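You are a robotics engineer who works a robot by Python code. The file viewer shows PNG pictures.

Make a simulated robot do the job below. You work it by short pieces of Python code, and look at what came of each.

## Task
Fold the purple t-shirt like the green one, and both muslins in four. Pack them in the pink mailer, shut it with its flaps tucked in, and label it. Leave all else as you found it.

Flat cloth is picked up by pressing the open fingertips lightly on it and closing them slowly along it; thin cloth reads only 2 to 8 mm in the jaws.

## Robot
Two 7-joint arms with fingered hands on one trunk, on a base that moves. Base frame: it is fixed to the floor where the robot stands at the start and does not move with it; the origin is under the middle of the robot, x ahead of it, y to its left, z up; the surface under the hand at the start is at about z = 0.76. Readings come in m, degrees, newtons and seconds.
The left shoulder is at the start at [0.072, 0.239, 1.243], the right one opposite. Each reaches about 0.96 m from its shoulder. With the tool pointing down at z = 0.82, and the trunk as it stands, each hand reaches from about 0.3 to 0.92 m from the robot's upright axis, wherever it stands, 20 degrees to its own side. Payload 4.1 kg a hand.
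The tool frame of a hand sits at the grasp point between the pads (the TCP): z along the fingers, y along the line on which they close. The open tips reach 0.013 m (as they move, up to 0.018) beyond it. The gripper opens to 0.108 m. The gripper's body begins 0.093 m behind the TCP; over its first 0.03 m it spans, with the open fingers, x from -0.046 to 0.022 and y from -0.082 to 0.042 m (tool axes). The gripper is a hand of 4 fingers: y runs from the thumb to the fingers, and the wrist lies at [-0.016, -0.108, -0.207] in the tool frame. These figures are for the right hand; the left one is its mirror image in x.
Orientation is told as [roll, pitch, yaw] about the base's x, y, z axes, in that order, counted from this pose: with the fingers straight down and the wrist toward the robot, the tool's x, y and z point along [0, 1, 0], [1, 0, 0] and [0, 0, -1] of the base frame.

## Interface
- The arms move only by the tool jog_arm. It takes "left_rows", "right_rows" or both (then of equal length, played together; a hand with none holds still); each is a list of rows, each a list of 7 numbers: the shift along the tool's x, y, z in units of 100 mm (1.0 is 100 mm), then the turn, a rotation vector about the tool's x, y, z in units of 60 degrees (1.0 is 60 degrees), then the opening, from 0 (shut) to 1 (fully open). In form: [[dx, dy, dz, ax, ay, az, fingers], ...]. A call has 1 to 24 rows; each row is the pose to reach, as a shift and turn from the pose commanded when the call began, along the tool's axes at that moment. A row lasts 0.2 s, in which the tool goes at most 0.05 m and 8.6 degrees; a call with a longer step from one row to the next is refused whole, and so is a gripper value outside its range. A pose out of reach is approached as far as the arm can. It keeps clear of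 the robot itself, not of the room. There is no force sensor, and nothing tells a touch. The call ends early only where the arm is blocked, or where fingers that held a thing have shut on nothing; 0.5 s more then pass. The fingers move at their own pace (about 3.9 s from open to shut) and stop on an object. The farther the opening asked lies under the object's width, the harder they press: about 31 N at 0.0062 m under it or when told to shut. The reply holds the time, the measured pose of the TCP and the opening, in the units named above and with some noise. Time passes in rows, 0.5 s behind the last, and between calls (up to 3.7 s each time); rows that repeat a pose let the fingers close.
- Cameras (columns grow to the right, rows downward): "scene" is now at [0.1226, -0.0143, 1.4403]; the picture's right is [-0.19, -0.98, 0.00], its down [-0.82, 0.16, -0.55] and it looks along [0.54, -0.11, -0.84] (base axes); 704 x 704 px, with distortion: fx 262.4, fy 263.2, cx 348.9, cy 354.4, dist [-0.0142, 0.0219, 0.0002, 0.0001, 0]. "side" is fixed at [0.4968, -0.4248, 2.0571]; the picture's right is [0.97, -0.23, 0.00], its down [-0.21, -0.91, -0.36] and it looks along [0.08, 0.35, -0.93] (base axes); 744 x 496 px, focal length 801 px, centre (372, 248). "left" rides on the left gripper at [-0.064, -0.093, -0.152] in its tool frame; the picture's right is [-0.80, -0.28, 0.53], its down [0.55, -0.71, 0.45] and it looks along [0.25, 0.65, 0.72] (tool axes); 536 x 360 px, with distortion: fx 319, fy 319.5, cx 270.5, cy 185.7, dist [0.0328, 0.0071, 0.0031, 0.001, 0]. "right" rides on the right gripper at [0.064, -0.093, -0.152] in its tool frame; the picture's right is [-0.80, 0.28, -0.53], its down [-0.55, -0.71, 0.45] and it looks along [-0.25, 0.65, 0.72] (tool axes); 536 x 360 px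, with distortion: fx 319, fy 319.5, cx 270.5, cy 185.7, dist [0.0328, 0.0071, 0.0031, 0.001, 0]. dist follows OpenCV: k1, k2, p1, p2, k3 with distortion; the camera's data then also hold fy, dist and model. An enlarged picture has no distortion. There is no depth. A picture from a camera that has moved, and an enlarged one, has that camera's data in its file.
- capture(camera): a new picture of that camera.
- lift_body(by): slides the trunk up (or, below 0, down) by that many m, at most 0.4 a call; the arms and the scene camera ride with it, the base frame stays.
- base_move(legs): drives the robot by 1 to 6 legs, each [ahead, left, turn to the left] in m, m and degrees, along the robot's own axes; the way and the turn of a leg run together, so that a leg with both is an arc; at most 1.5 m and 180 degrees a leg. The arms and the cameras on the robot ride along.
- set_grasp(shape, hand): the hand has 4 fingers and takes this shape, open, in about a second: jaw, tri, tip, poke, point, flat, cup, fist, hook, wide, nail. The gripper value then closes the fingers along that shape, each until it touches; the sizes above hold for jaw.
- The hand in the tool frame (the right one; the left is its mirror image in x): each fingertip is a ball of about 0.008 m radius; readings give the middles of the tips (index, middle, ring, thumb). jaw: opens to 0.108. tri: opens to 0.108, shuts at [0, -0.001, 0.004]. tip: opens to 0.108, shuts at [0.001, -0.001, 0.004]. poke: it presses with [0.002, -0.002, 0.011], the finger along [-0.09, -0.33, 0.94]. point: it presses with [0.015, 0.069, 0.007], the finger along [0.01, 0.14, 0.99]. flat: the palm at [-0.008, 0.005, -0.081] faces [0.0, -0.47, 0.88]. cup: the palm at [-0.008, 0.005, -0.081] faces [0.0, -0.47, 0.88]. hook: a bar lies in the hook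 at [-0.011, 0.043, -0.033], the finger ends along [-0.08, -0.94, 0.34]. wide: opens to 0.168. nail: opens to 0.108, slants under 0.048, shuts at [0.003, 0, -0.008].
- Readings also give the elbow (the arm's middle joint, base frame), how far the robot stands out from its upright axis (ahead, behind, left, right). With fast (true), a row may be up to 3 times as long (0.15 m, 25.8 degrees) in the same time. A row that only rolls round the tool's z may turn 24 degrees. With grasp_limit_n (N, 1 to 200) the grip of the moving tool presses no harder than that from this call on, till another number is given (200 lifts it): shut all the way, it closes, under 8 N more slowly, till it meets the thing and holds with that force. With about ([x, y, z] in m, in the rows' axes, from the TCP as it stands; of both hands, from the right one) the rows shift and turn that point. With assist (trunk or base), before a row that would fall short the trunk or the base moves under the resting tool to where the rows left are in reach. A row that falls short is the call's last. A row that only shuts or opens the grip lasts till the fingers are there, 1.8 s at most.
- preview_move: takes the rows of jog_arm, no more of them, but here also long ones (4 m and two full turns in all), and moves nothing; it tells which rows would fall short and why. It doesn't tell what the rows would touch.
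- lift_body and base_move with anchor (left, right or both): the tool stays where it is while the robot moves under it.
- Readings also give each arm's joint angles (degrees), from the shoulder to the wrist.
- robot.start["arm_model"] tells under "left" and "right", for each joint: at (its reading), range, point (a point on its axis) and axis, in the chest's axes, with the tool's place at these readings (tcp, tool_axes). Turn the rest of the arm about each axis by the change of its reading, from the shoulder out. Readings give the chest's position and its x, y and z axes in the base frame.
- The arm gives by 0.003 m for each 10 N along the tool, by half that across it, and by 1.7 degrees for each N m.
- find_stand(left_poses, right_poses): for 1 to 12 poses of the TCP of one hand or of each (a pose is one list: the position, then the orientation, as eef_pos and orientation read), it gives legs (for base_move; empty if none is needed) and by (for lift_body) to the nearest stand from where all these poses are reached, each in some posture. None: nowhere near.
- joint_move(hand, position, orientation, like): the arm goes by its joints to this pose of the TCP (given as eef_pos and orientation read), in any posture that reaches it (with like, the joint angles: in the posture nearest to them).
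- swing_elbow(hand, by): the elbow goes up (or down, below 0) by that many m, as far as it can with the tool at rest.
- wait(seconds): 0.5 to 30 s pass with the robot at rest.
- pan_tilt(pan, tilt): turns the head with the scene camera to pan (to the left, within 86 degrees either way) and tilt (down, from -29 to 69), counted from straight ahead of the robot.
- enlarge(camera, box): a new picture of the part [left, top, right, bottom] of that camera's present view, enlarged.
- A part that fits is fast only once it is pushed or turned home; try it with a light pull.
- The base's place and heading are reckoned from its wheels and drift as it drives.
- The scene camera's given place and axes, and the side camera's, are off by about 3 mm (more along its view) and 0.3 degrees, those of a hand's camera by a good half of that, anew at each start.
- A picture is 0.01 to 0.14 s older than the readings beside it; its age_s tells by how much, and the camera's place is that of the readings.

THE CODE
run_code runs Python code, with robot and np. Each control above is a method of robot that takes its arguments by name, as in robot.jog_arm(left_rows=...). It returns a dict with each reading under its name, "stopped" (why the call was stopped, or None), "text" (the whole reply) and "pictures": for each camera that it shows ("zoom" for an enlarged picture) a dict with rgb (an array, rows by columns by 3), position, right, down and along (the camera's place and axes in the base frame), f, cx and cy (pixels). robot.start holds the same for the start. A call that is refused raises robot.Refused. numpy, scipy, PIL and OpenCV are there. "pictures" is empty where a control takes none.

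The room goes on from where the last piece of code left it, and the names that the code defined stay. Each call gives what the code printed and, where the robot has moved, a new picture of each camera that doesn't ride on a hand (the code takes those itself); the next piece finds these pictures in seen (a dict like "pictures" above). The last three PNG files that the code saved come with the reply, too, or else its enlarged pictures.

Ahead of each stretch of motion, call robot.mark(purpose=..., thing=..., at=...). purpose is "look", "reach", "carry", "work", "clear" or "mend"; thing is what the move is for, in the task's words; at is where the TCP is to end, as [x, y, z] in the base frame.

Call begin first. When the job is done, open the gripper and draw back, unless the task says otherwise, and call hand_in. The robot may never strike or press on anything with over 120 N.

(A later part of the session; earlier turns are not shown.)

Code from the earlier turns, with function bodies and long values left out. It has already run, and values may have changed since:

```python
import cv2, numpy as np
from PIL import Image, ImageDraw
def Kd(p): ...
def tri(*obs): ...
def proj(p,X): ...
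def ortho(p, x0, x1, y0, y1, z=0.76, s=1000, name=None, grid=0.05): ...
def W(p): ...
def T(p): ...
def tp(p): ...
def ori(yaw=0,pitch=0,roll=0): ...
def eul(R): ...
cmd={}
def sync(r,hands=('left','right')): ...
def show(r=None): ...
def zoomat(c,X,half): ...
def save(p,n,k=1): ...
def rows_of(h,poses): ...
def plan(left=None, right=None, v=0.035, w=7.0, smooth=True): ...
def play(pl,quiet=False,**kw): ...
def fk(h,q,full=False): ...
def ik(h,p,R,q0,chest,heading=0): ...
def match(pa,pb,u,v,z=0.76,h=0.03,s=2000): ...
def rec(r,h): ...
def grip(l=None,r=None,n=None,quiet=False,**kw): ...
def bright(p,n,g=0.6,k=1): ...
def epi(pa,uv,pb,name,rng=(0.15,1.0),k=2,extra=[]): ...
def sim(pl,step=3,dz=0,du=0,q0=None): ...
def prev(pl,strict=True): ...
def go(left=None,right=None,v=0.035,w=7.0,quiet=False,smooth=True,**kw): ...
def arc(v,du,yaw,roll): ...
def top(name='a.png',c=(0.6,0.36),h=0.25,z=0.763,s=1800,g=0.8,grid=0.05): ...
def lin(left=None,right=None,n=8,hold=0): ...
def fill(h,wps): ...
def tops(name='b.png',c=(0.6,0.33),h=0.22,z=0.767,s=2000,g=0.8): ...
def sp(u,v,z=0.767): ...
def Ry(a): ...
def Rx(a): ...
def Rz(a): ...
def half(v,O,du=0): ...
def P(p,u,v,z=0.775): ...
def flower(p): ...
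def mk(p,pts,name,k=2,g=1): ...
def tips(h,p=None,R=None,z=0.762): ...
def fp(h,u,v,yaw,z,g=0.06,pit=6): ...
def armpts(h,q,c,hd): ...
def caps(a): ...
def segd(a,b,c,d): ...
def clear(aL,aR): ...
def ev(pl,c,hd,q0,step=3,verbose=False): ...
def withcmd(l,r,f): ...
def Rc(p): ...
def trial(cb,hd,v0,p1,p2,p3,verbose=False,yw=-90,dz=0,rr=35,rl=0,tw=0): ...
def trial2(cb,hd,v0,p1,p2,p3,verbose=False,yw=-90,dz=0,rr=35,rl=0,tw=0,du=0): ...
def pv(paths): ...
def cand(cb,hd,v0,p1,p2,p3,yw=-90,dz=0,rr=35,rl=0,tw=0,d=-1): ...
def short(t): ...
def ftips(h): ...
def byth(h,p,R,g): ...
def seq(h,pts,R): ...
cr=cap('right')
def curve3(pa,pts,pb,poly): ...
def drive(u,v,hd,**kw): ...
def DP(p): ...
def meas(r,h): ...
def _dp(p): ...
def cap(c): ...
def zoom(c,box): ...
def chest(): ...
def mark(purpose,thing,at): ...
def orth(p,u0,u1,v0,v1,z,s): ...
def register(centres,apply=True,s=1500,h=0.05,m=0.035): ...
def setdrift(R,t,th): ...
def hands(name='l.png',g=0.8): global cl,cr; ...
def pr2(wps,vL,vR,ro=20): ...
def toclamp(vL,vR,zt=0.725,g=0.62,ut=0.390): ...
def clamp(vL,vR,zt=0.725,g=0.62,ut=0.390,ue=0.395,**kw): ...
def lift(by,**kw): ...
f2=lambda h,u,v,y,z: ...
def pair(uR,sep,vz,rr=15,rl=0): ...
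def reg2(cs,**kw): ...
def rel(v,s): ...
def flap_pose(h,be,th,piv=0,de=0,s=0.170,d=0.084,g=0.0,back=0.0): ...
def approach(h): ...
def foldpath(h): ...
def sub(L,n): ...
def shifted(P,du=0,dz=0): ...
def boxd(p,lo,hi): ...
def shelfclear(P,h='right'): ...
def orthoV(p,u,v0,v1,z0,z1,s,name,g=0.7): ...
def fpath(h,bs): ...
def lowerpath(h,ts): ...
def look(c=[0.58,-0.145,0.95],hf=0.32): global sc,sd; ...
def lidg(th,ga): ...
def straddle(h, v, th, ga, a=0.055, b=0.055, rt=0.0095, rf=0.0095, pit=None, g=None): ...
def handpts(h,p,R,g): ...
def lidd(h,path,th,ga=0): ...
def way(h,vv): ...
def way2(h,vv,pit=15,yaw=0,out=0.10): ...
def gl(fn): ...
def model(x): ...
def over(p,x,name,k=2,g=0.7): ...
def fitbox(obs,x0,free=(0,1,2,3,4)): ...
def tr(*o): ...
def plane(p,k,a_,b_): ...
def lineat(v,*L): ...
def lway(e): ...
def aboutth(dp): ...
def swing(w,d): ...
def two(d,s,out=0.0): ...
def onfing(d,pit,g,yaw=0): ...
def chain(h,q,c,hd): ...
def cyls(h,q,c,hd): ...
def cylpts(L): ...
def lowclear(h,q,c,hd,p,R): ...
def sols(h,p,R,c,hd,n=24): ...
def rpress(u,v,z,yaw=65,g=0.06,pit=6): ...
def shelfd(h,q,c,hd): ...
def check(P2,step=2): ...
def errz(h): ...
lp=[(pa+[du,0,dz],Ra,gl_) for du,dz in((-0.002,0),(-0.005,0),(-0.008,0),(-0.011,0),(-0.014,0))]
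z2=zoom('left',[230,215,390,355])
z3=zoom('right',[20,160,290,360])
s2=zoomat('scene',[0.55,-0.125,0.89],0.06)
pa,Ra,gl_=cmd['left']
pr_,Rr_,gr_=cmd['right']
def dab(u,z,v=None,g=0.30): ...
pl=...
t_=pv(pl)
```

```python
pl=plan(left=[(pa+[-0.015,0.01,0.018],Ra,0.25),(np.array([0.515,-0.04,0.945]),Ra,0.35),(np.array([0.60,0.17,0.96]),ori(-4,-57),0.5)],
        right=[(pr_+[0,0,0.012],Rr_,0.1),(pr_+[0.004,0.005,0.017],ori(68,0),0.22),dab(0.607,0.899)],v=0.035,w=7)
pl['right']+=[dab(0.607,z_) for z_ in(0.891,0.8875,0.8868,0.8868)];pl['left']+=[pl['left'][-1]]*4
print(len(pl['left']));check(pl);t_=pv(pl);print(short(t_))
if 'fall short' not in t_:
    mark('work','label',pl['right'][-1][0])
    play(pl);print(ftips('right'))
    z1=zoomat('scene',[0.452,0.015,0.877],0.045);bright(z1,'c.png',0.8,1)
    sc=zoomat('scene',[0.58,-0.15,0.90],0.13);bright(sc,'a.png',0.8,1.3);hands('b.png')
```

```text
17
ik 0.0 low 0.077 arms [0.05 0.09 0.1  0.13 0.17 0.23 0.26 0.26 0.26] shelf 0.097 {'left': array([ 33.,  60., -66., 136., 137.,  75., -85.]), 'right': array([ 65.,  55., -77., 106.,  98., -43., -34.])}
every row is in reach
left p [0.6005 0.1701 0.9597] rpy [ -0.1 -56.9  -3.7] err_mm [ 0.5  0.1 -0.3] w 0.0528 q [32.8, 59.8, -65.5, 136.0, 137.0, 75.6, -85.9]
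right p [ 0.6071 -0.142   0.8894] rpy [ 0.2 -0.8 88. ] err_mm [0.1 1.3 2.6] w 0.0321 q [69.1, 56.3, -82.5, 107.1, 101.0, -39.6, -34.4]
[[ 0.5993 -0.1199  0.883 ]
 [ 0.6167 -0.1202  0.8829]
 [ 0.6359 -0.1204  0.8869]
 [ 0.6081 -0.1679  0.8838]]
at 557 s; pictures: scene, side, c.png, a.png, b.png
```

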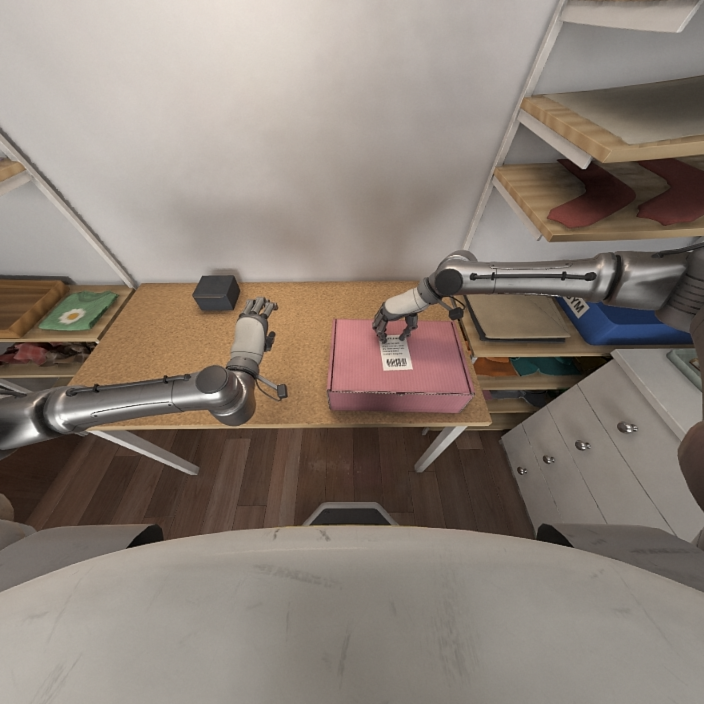

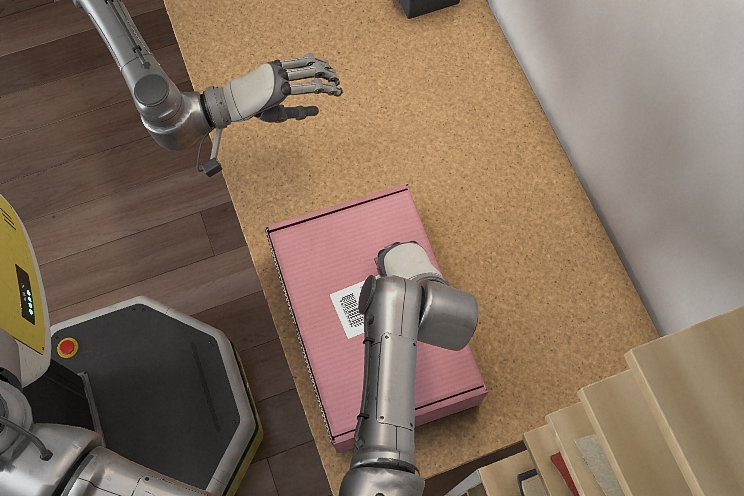

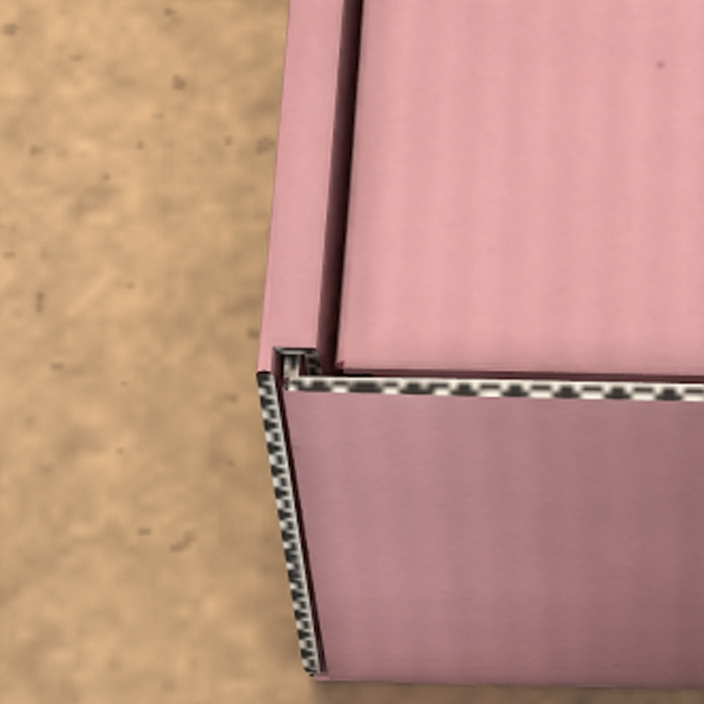

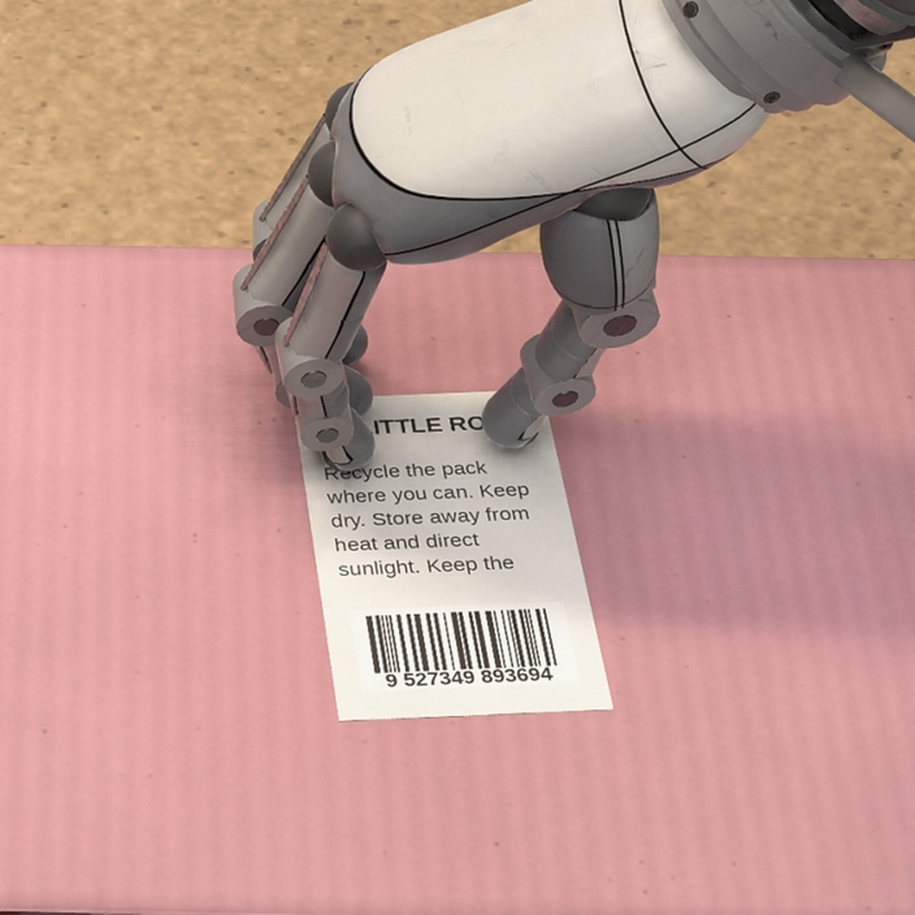

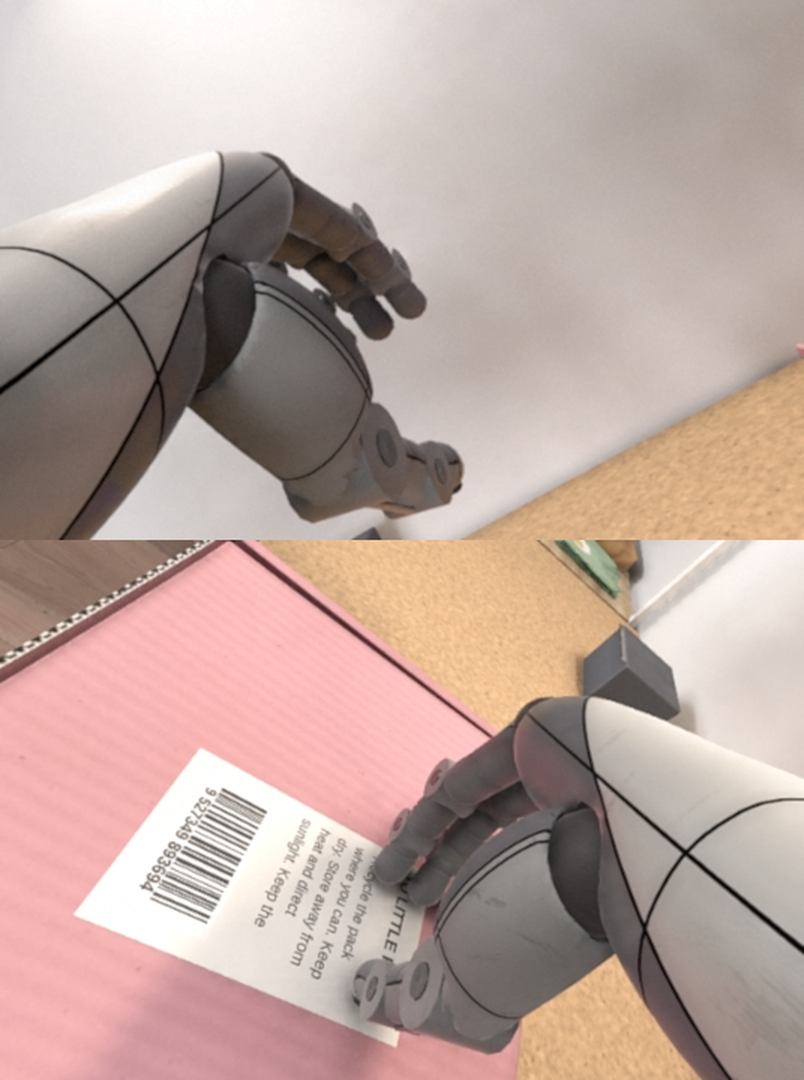

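```python
def hop(u0,u1,z1_):
    return [dab(u0-0.003,0.894),dab((u0+u1)/2,0.899),dab(u1+0.002,0.895),dab(u1,0.8895),dab(u1,z1_),dab(u1,z1_)]
rp=hop(0.607,0.567,0.8862);P2={'right':rp+hop(0.567,0.527,0.886)};check(P2,3);t_=pv(P2);print(short(t_))
if 'fall short' not in t_:
    mark('work','label',rp[-1][0]);play({'right':rp})
    rp=hop(0.567,0.527,0.886)
    mark('work','label',rp[-1][0]);play({'right':rp});print(ftips('right'))
    z1=zoomat('scene',[0.452,0.015,0.877],0.045);bright(z1,'c.png',0.8,1)
    sc=zoomat('scene',[0.58,-0.15,0.90],0.13);bright(sc,'a.png',0.8,1.3)
```

```text
ik 0.0 low 0.095 arms [0.26 0.24 0.24 0.23 0.23] shelf 0.098 {'left': array([ 33.,  60., -66., 136., 137.,  75., -86.]), 'right': array([ 65.,  63., -86., 123.,  85., -35., -20.])}
every row is in reach
left p [0.6004 0.1701 0.96  ] rpy [ -0.2 -56.9  -3.7] err_mm [ 0.4  0.1 -0. ] w 0.0528 q [32.8, 59.9, -65.4, 136.1, 137.1, 75.7, -86.0]
right p [ 0.5671 -0.1448  0.8879] rpy [ 0.2 -1.  88. ] err_mm [0.1 0.7 1.7] w 0.0324 q [68.8, 60.1, -85.7, 115.7, 94.4, -35.6, -27.3]
left p [0.6005 0.17   0.9598] rpy [ -0.1 -56.9  -3.7] err_mm [ 0.5 -0.  -0.2] w 0.0528 q [32.8, 59.9, -65.4, 136.1, 137.1, 75.7, -86.0]
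right p [ 0.5267 -0.1467  0.887 ] rpy [ 0.2 -1.  88.1] err_mm [-0.3  1.   1. ] w 0.0324 q [66.8, 63.2, -87.0, 123.5, 85.3, -33.8, -19.3]
[[ 0.5193 -0.1243  0.8822]
 [ 0.5367 -0.1246  0.8821]
 [ 0.5559 -0.1248  0.8861]
 [ 0.5278 -0.173   0.8826]]
at 560 s; pictures: scene, side, c.png, a.png
```

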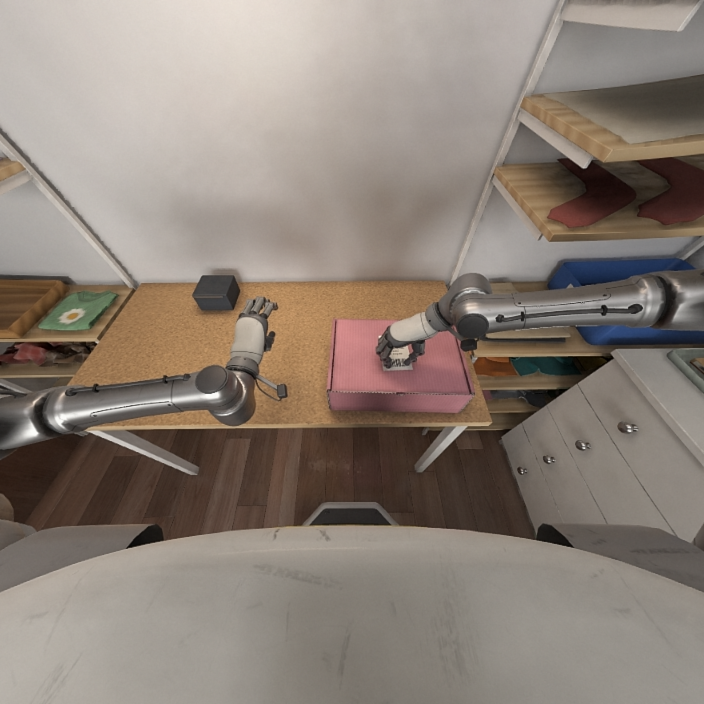

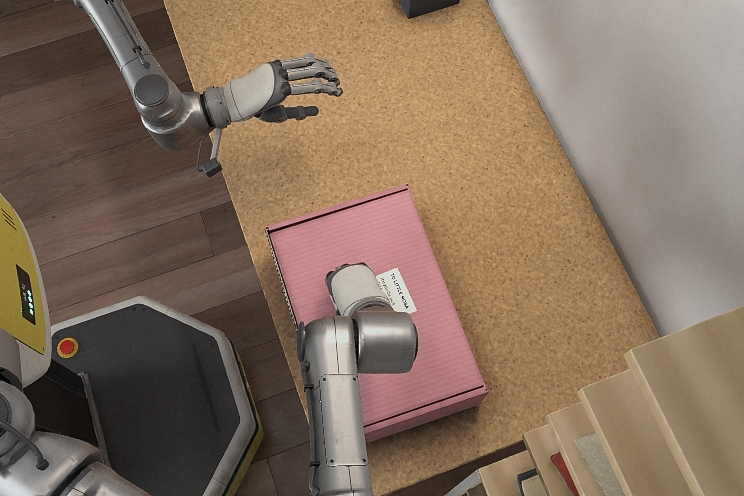

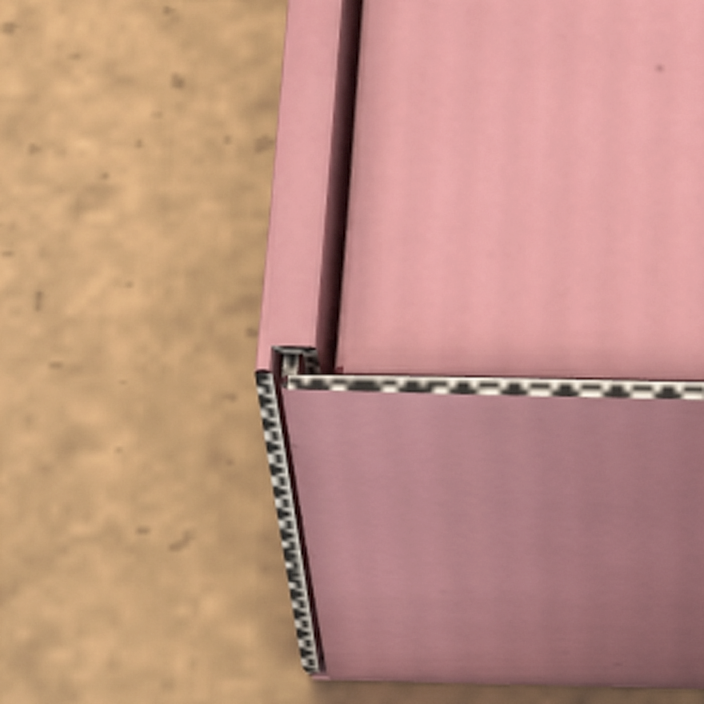

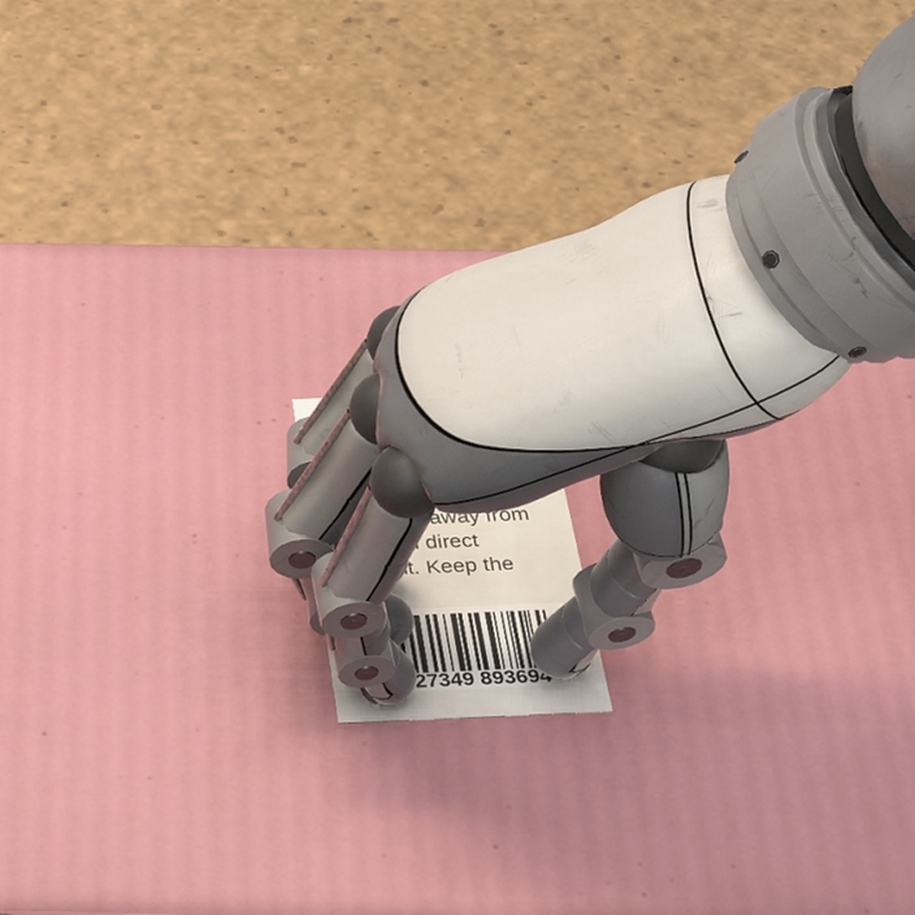

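```python
s0_=sc
rp=[dab(0.530,0.8866),dab(0.536,0.8868),dab(0.542,0.8869),dab(0.545,0.887)]
mark('work','label',rp[-1][0]);play({'right':rp});print(ftips('right'))
sc=zoomat('scene',[0.58,-0.15,0.90],0.13);bright(sc,'a.png',0.8,1.3)
```

```text
left p [0.6007 0.17   0.9596] rpy [ -0.1 -56.9  -3.7] err_mm [ 0.7 -0.  -0.4] w 0.0528 q [32.8, 59.9, -65.4, 136.1, 137.1, 75.7, -86.0]
right p [ 0.5453 -0.1466  0.8877] rpy [ 0.2 -1.  88.1] err_mm [0.3 0.1 0.7] w 0.0327 q [67.6, 61.9, -86.1, 120.1, 89.7, -34.7, -23.2]
[[ 0.5373 -0.1234  0.8832]
 [ 0.5547 -0.1236  0.8831]
 [ 0.5739 -0.1238  0.8871]
 [ 0.5458 -0.1712  0.8833]]
at 562 s; pictures: scene, side, a.png
```

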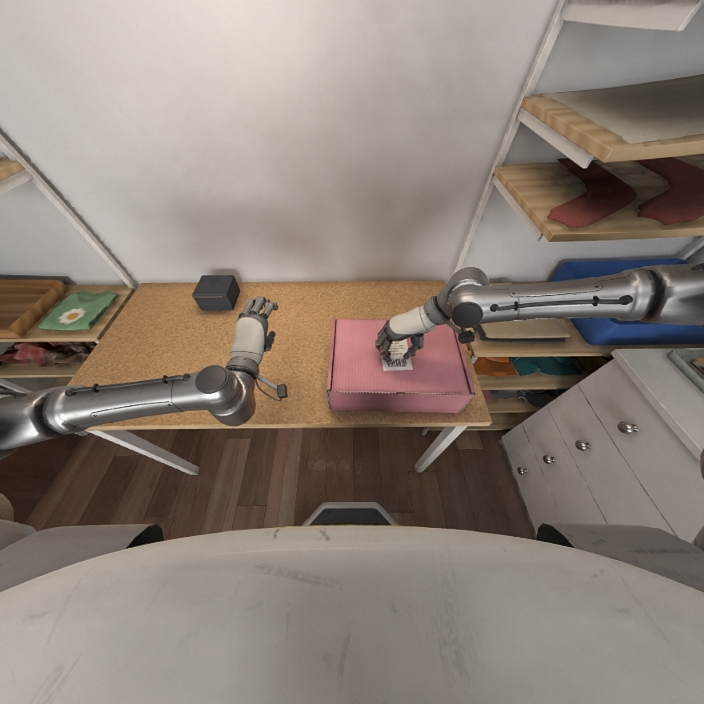

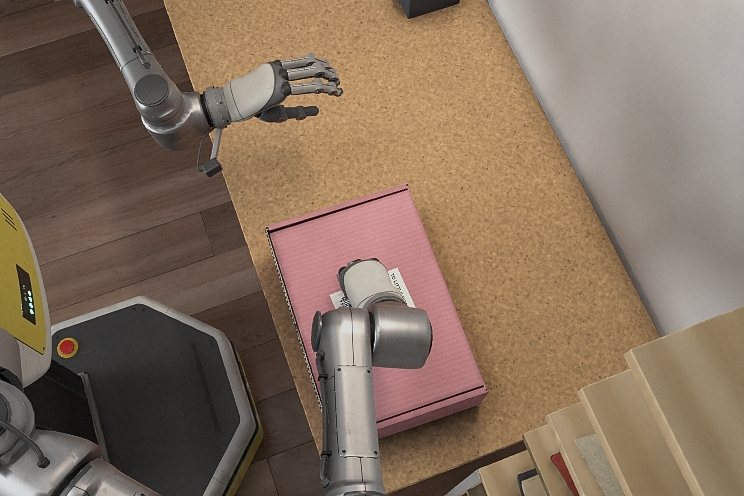

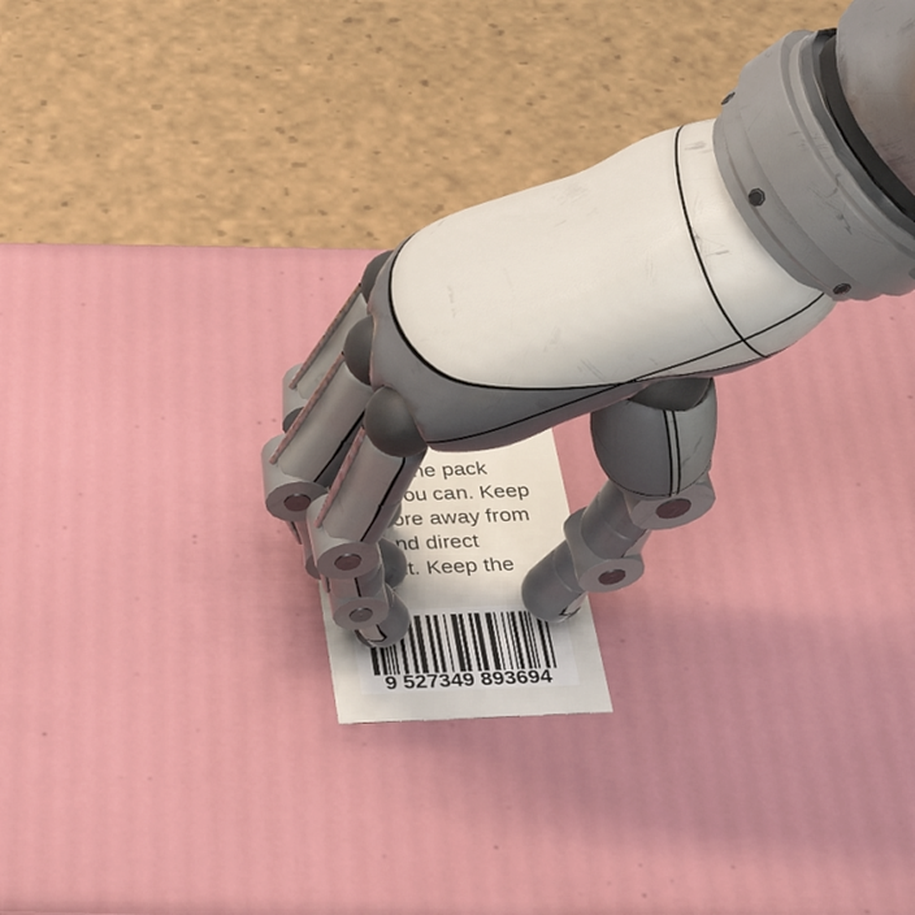

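```python
rp=[dab(u_,z_) for u_,z_ in((0.551,0.8868),(0.56,0.8868),(0.57,0.887),(0.58,0.8873),(0.591,0.8876),(0.602,0.888),(0.608,0.8885))]
keep={h:list(cmd[h]) for h in cmd};cmd['right']=list(rp[-1])
eR=np.array([0.49,-0.23,1.02]);eL=np.array([0.58,0.27,1.0])
pl=plan(right=[dab(0.606,0.91,g=0.36),(np.array([0.56,-0.18,0.985]),ori(72,0),0.7),(eR,ori(55,0),1.0)],left=[(eL,ori(0,-48),1.0)],v=0.025,w=5)
for h in keep: cmd[h]=keep[h]
P2={'right':rp+pl['right'],'left':[tuple(cmd['left'])]*len(rp)+pl['left']};print(len(P2['right']));check(P2,3)
t_=pv({h:P2[h][-1::-2][::-1] for h in P2});print(short(t_))
if 'fall short' not in t_:
    mark('work','label',rp[-1][0]);play({'right':rp})
    mark('clear','label',eR);play(pl)
    sc=zoomat('scene',[0.57,-0.15,0.87],0.24);bright(sc,'a.png',0.8,1.4);sd=zoomat('side',[0.57,-0.15,0.87],0.24);bright(sd,'b.png',0.8,1.6);hands('c.png')
```

```text
21
ik 0.3 low 0.095 arms [0.24 0.25 0.26 0.3  0.35 0.35 0.37 0.38] shelf 0.095 {'left': array([ 36.,  79., -61., 143., 157.,  72., -80.]), 'right': array([  22.,   27.,   -0.,  143.,   63., -114.,    2.])}
every row is in reach
left p [0.6004 0.1702 0.9597] rpy [ -0.2 -56.9  -3.7] err_mm [ 0.4  0.2 -0.3] w 0.0528 q [32.9, 60.0, -65.3, 136.4, 137.3, 75.8, -86.1]
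right p [ 0.6078 -0.1426  0.8892] rpy [ 0.3 -1.  88.1] err_mm [-0.2  0.7  0.7] w 0.0312 q [69.7, 56.6, -82.9, 107.1, 102.0, -39.3, -35.0]
left p [0.5805 0.2698 0.9999] rpy [ -0.2 -48.3   0.1] err_mm [ 0.5 -0.2 -0.1] w 0.1047 q [34.7, 79.4, -59.6, 143.0, 156.3, 71.6, -80.2]
right p [ 0.4905 -0.2302  1.0199] rpy [-0.1 -0.1 55. ] err_mm [ 0.5 -0.2 -0.1] w 0.1056 q [26.7, 64.3, -23.0, 144.2, 70.5, -73.8, 15.5]
at 568 s; pictures: scene, side, a.png, b.png, c.png
```

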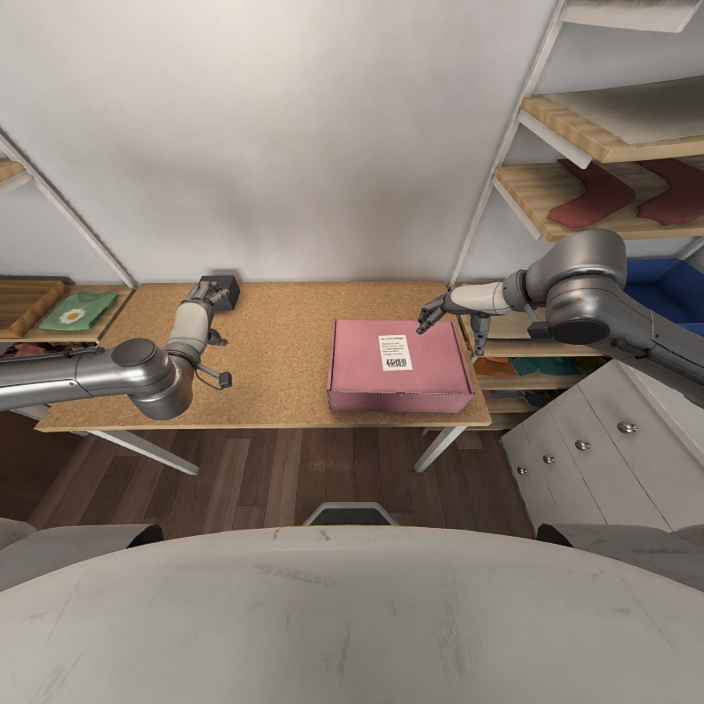

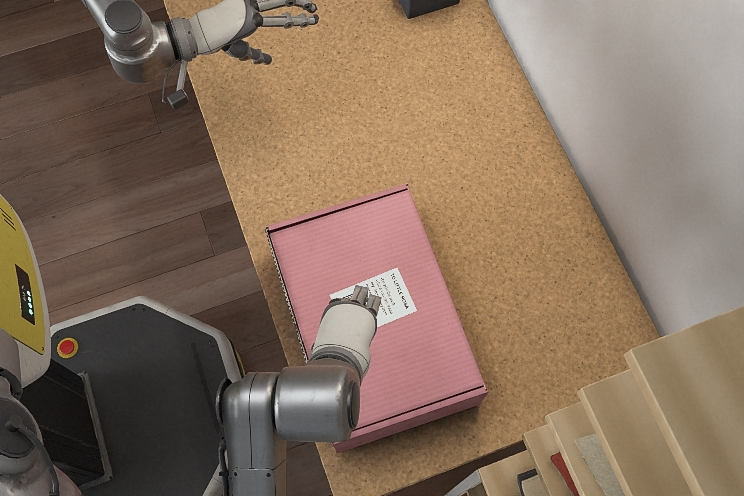

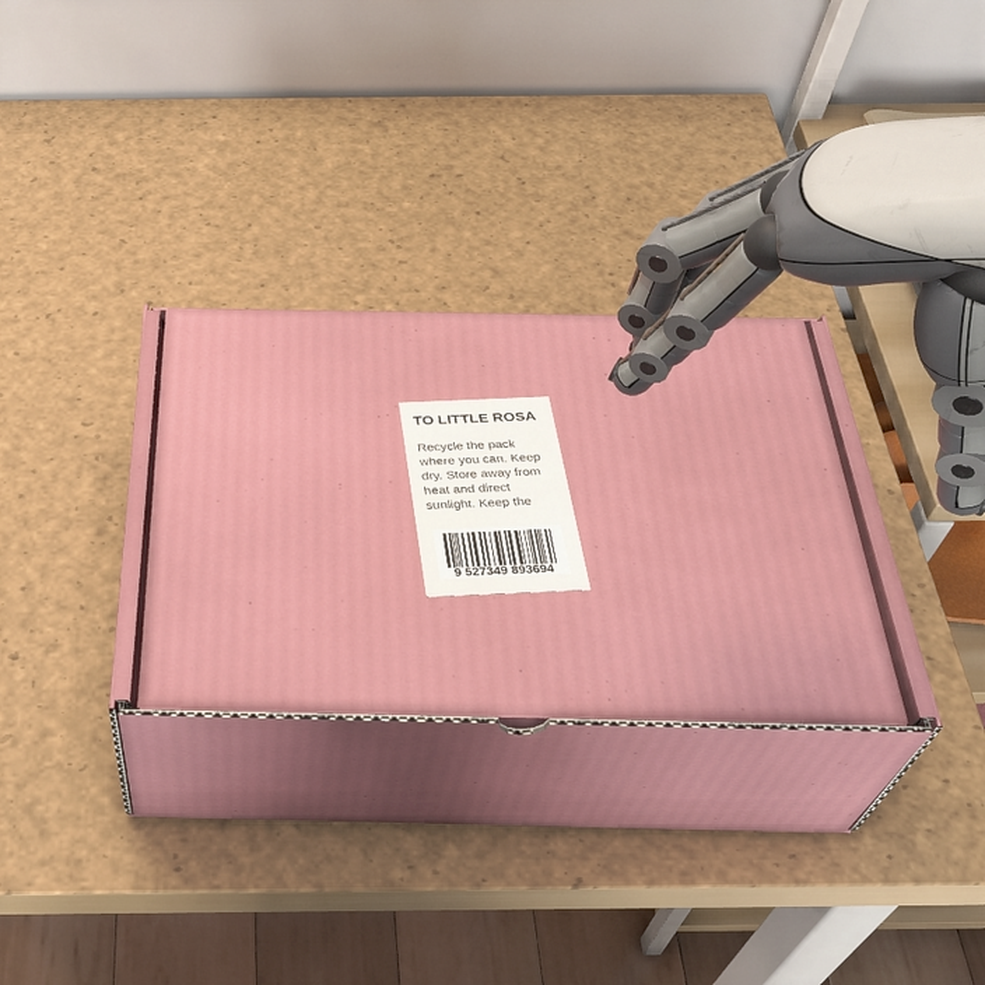

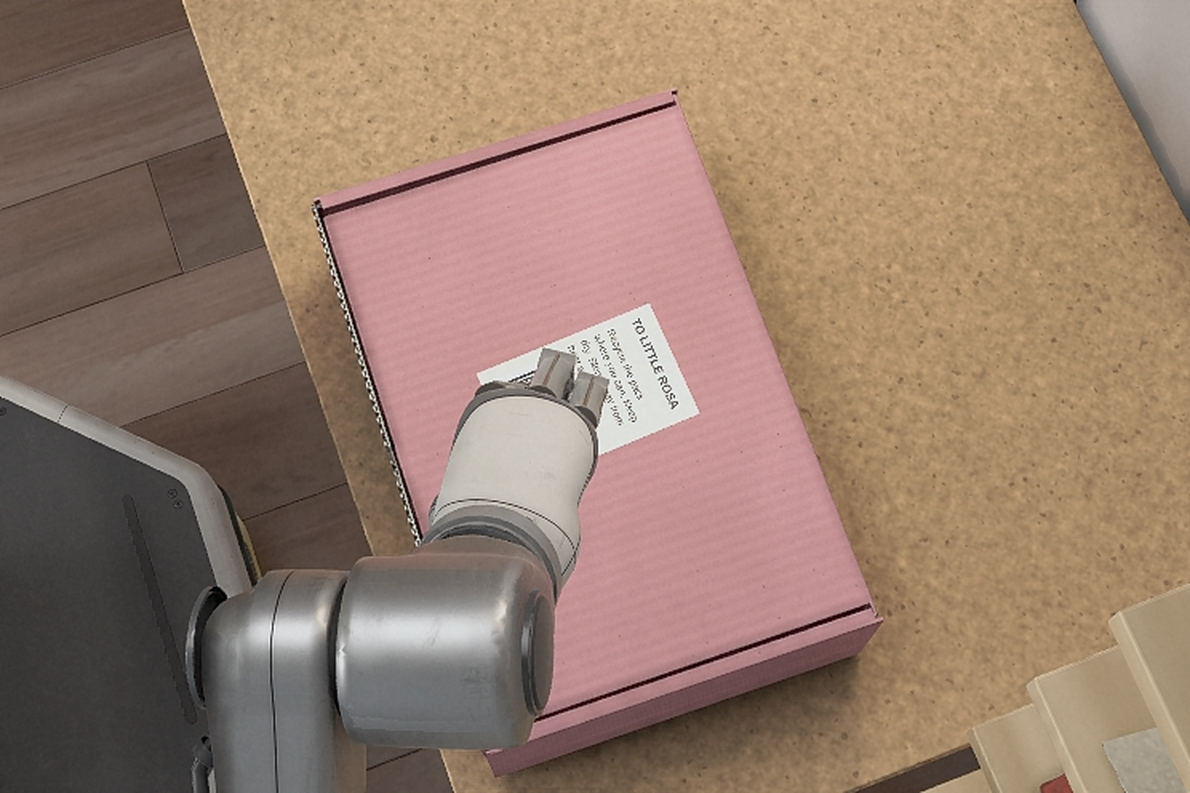

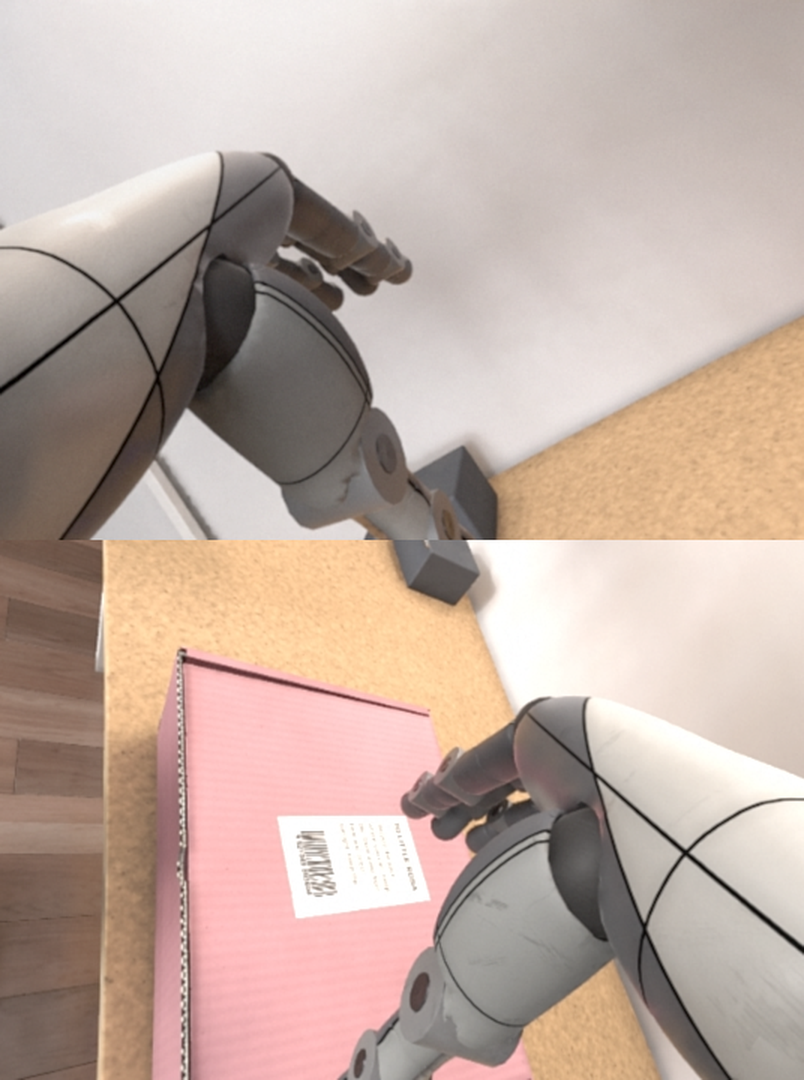

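```python
for n_,a_,b_ in(('FL',(399,403),(408,276)),('FR',(551,396),(430,360)),('NR',(591,590),(296,378)),('NL',(426,597),(277,276))):
    print(n_,tr((sc,1.4,a_),(cr,1.5,b_)))
s_=robot.start['pictures'];print(list(s_))
now=cap('scene');A=Image.fromarray(s_['scene']['rgb']);B=Image.fromarray(now['rgb'])
I=Image.new('RGB',(1408,704));I.paste(A,(0,0));I.paste(B,(704,0));I.save('a.png')
g1=zoom('scene',[0,250,150,400]);g2=zoom('scene',[460,130,704,400]);bright(g1,'b.png',0.8,1);bright(g2,'c.png',0.8,1)
```

```text
FL (array([ 0.623 , -0.106 ,  0.8781]), np.float64(0.0001))
FR (array([ 0.6226, -0.182 ,  0.8816]), np.float64(0.0014))
NR (array([ 0.5108, -0.1871,  0.8776]), np.float64(0.0005))
NL (array([ 0.5078, -0.1111,  0.8761]), np.float64(0.0007))
['scene', 'right', 'left', 'side']
at 568 s; pictures: a.png, b.png, c.png
```

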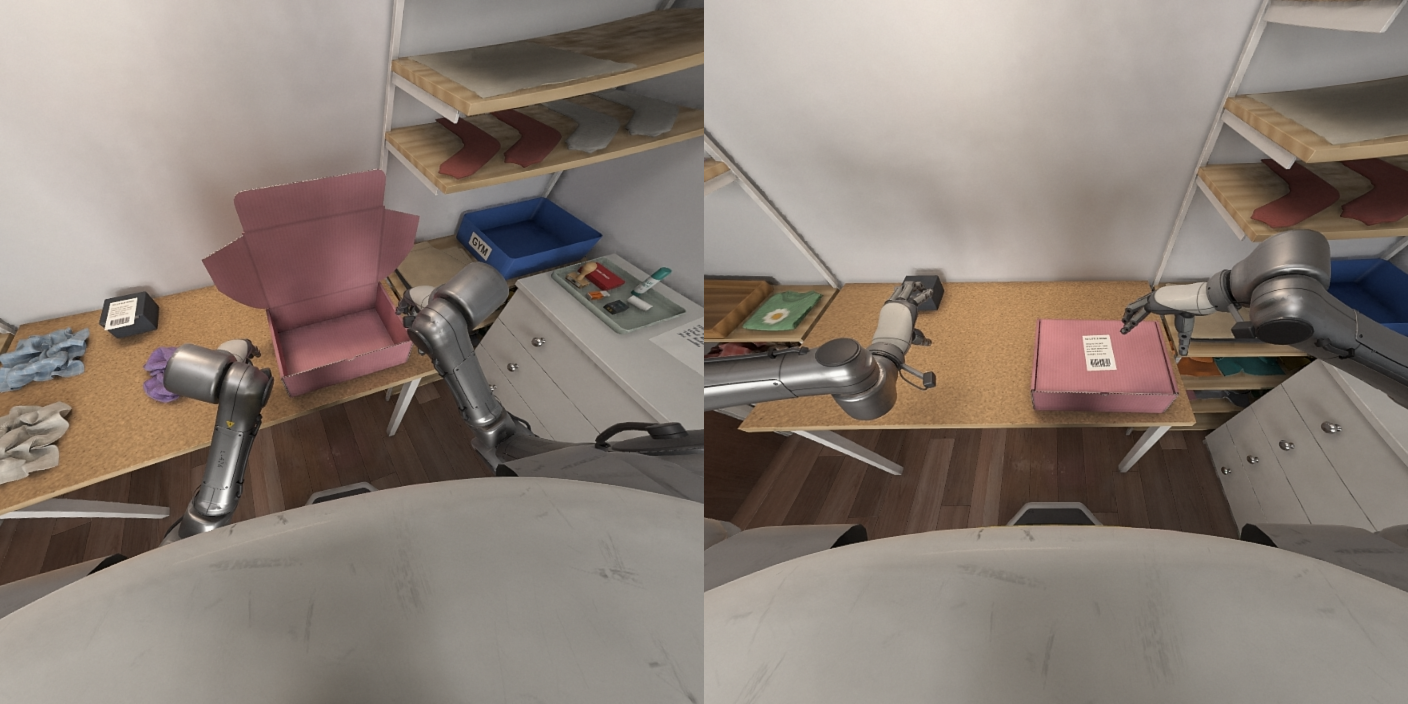

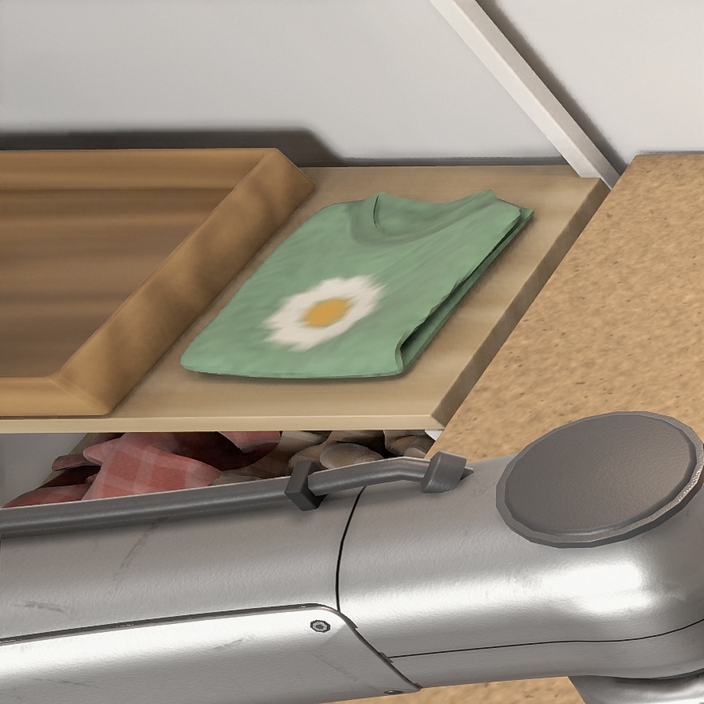

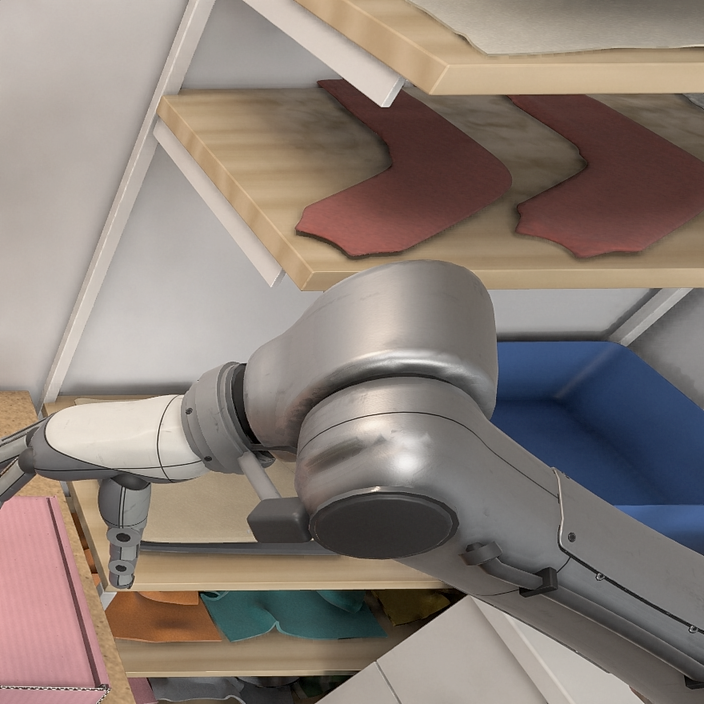

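Request:
hand_in()

```text
Handed in.
```

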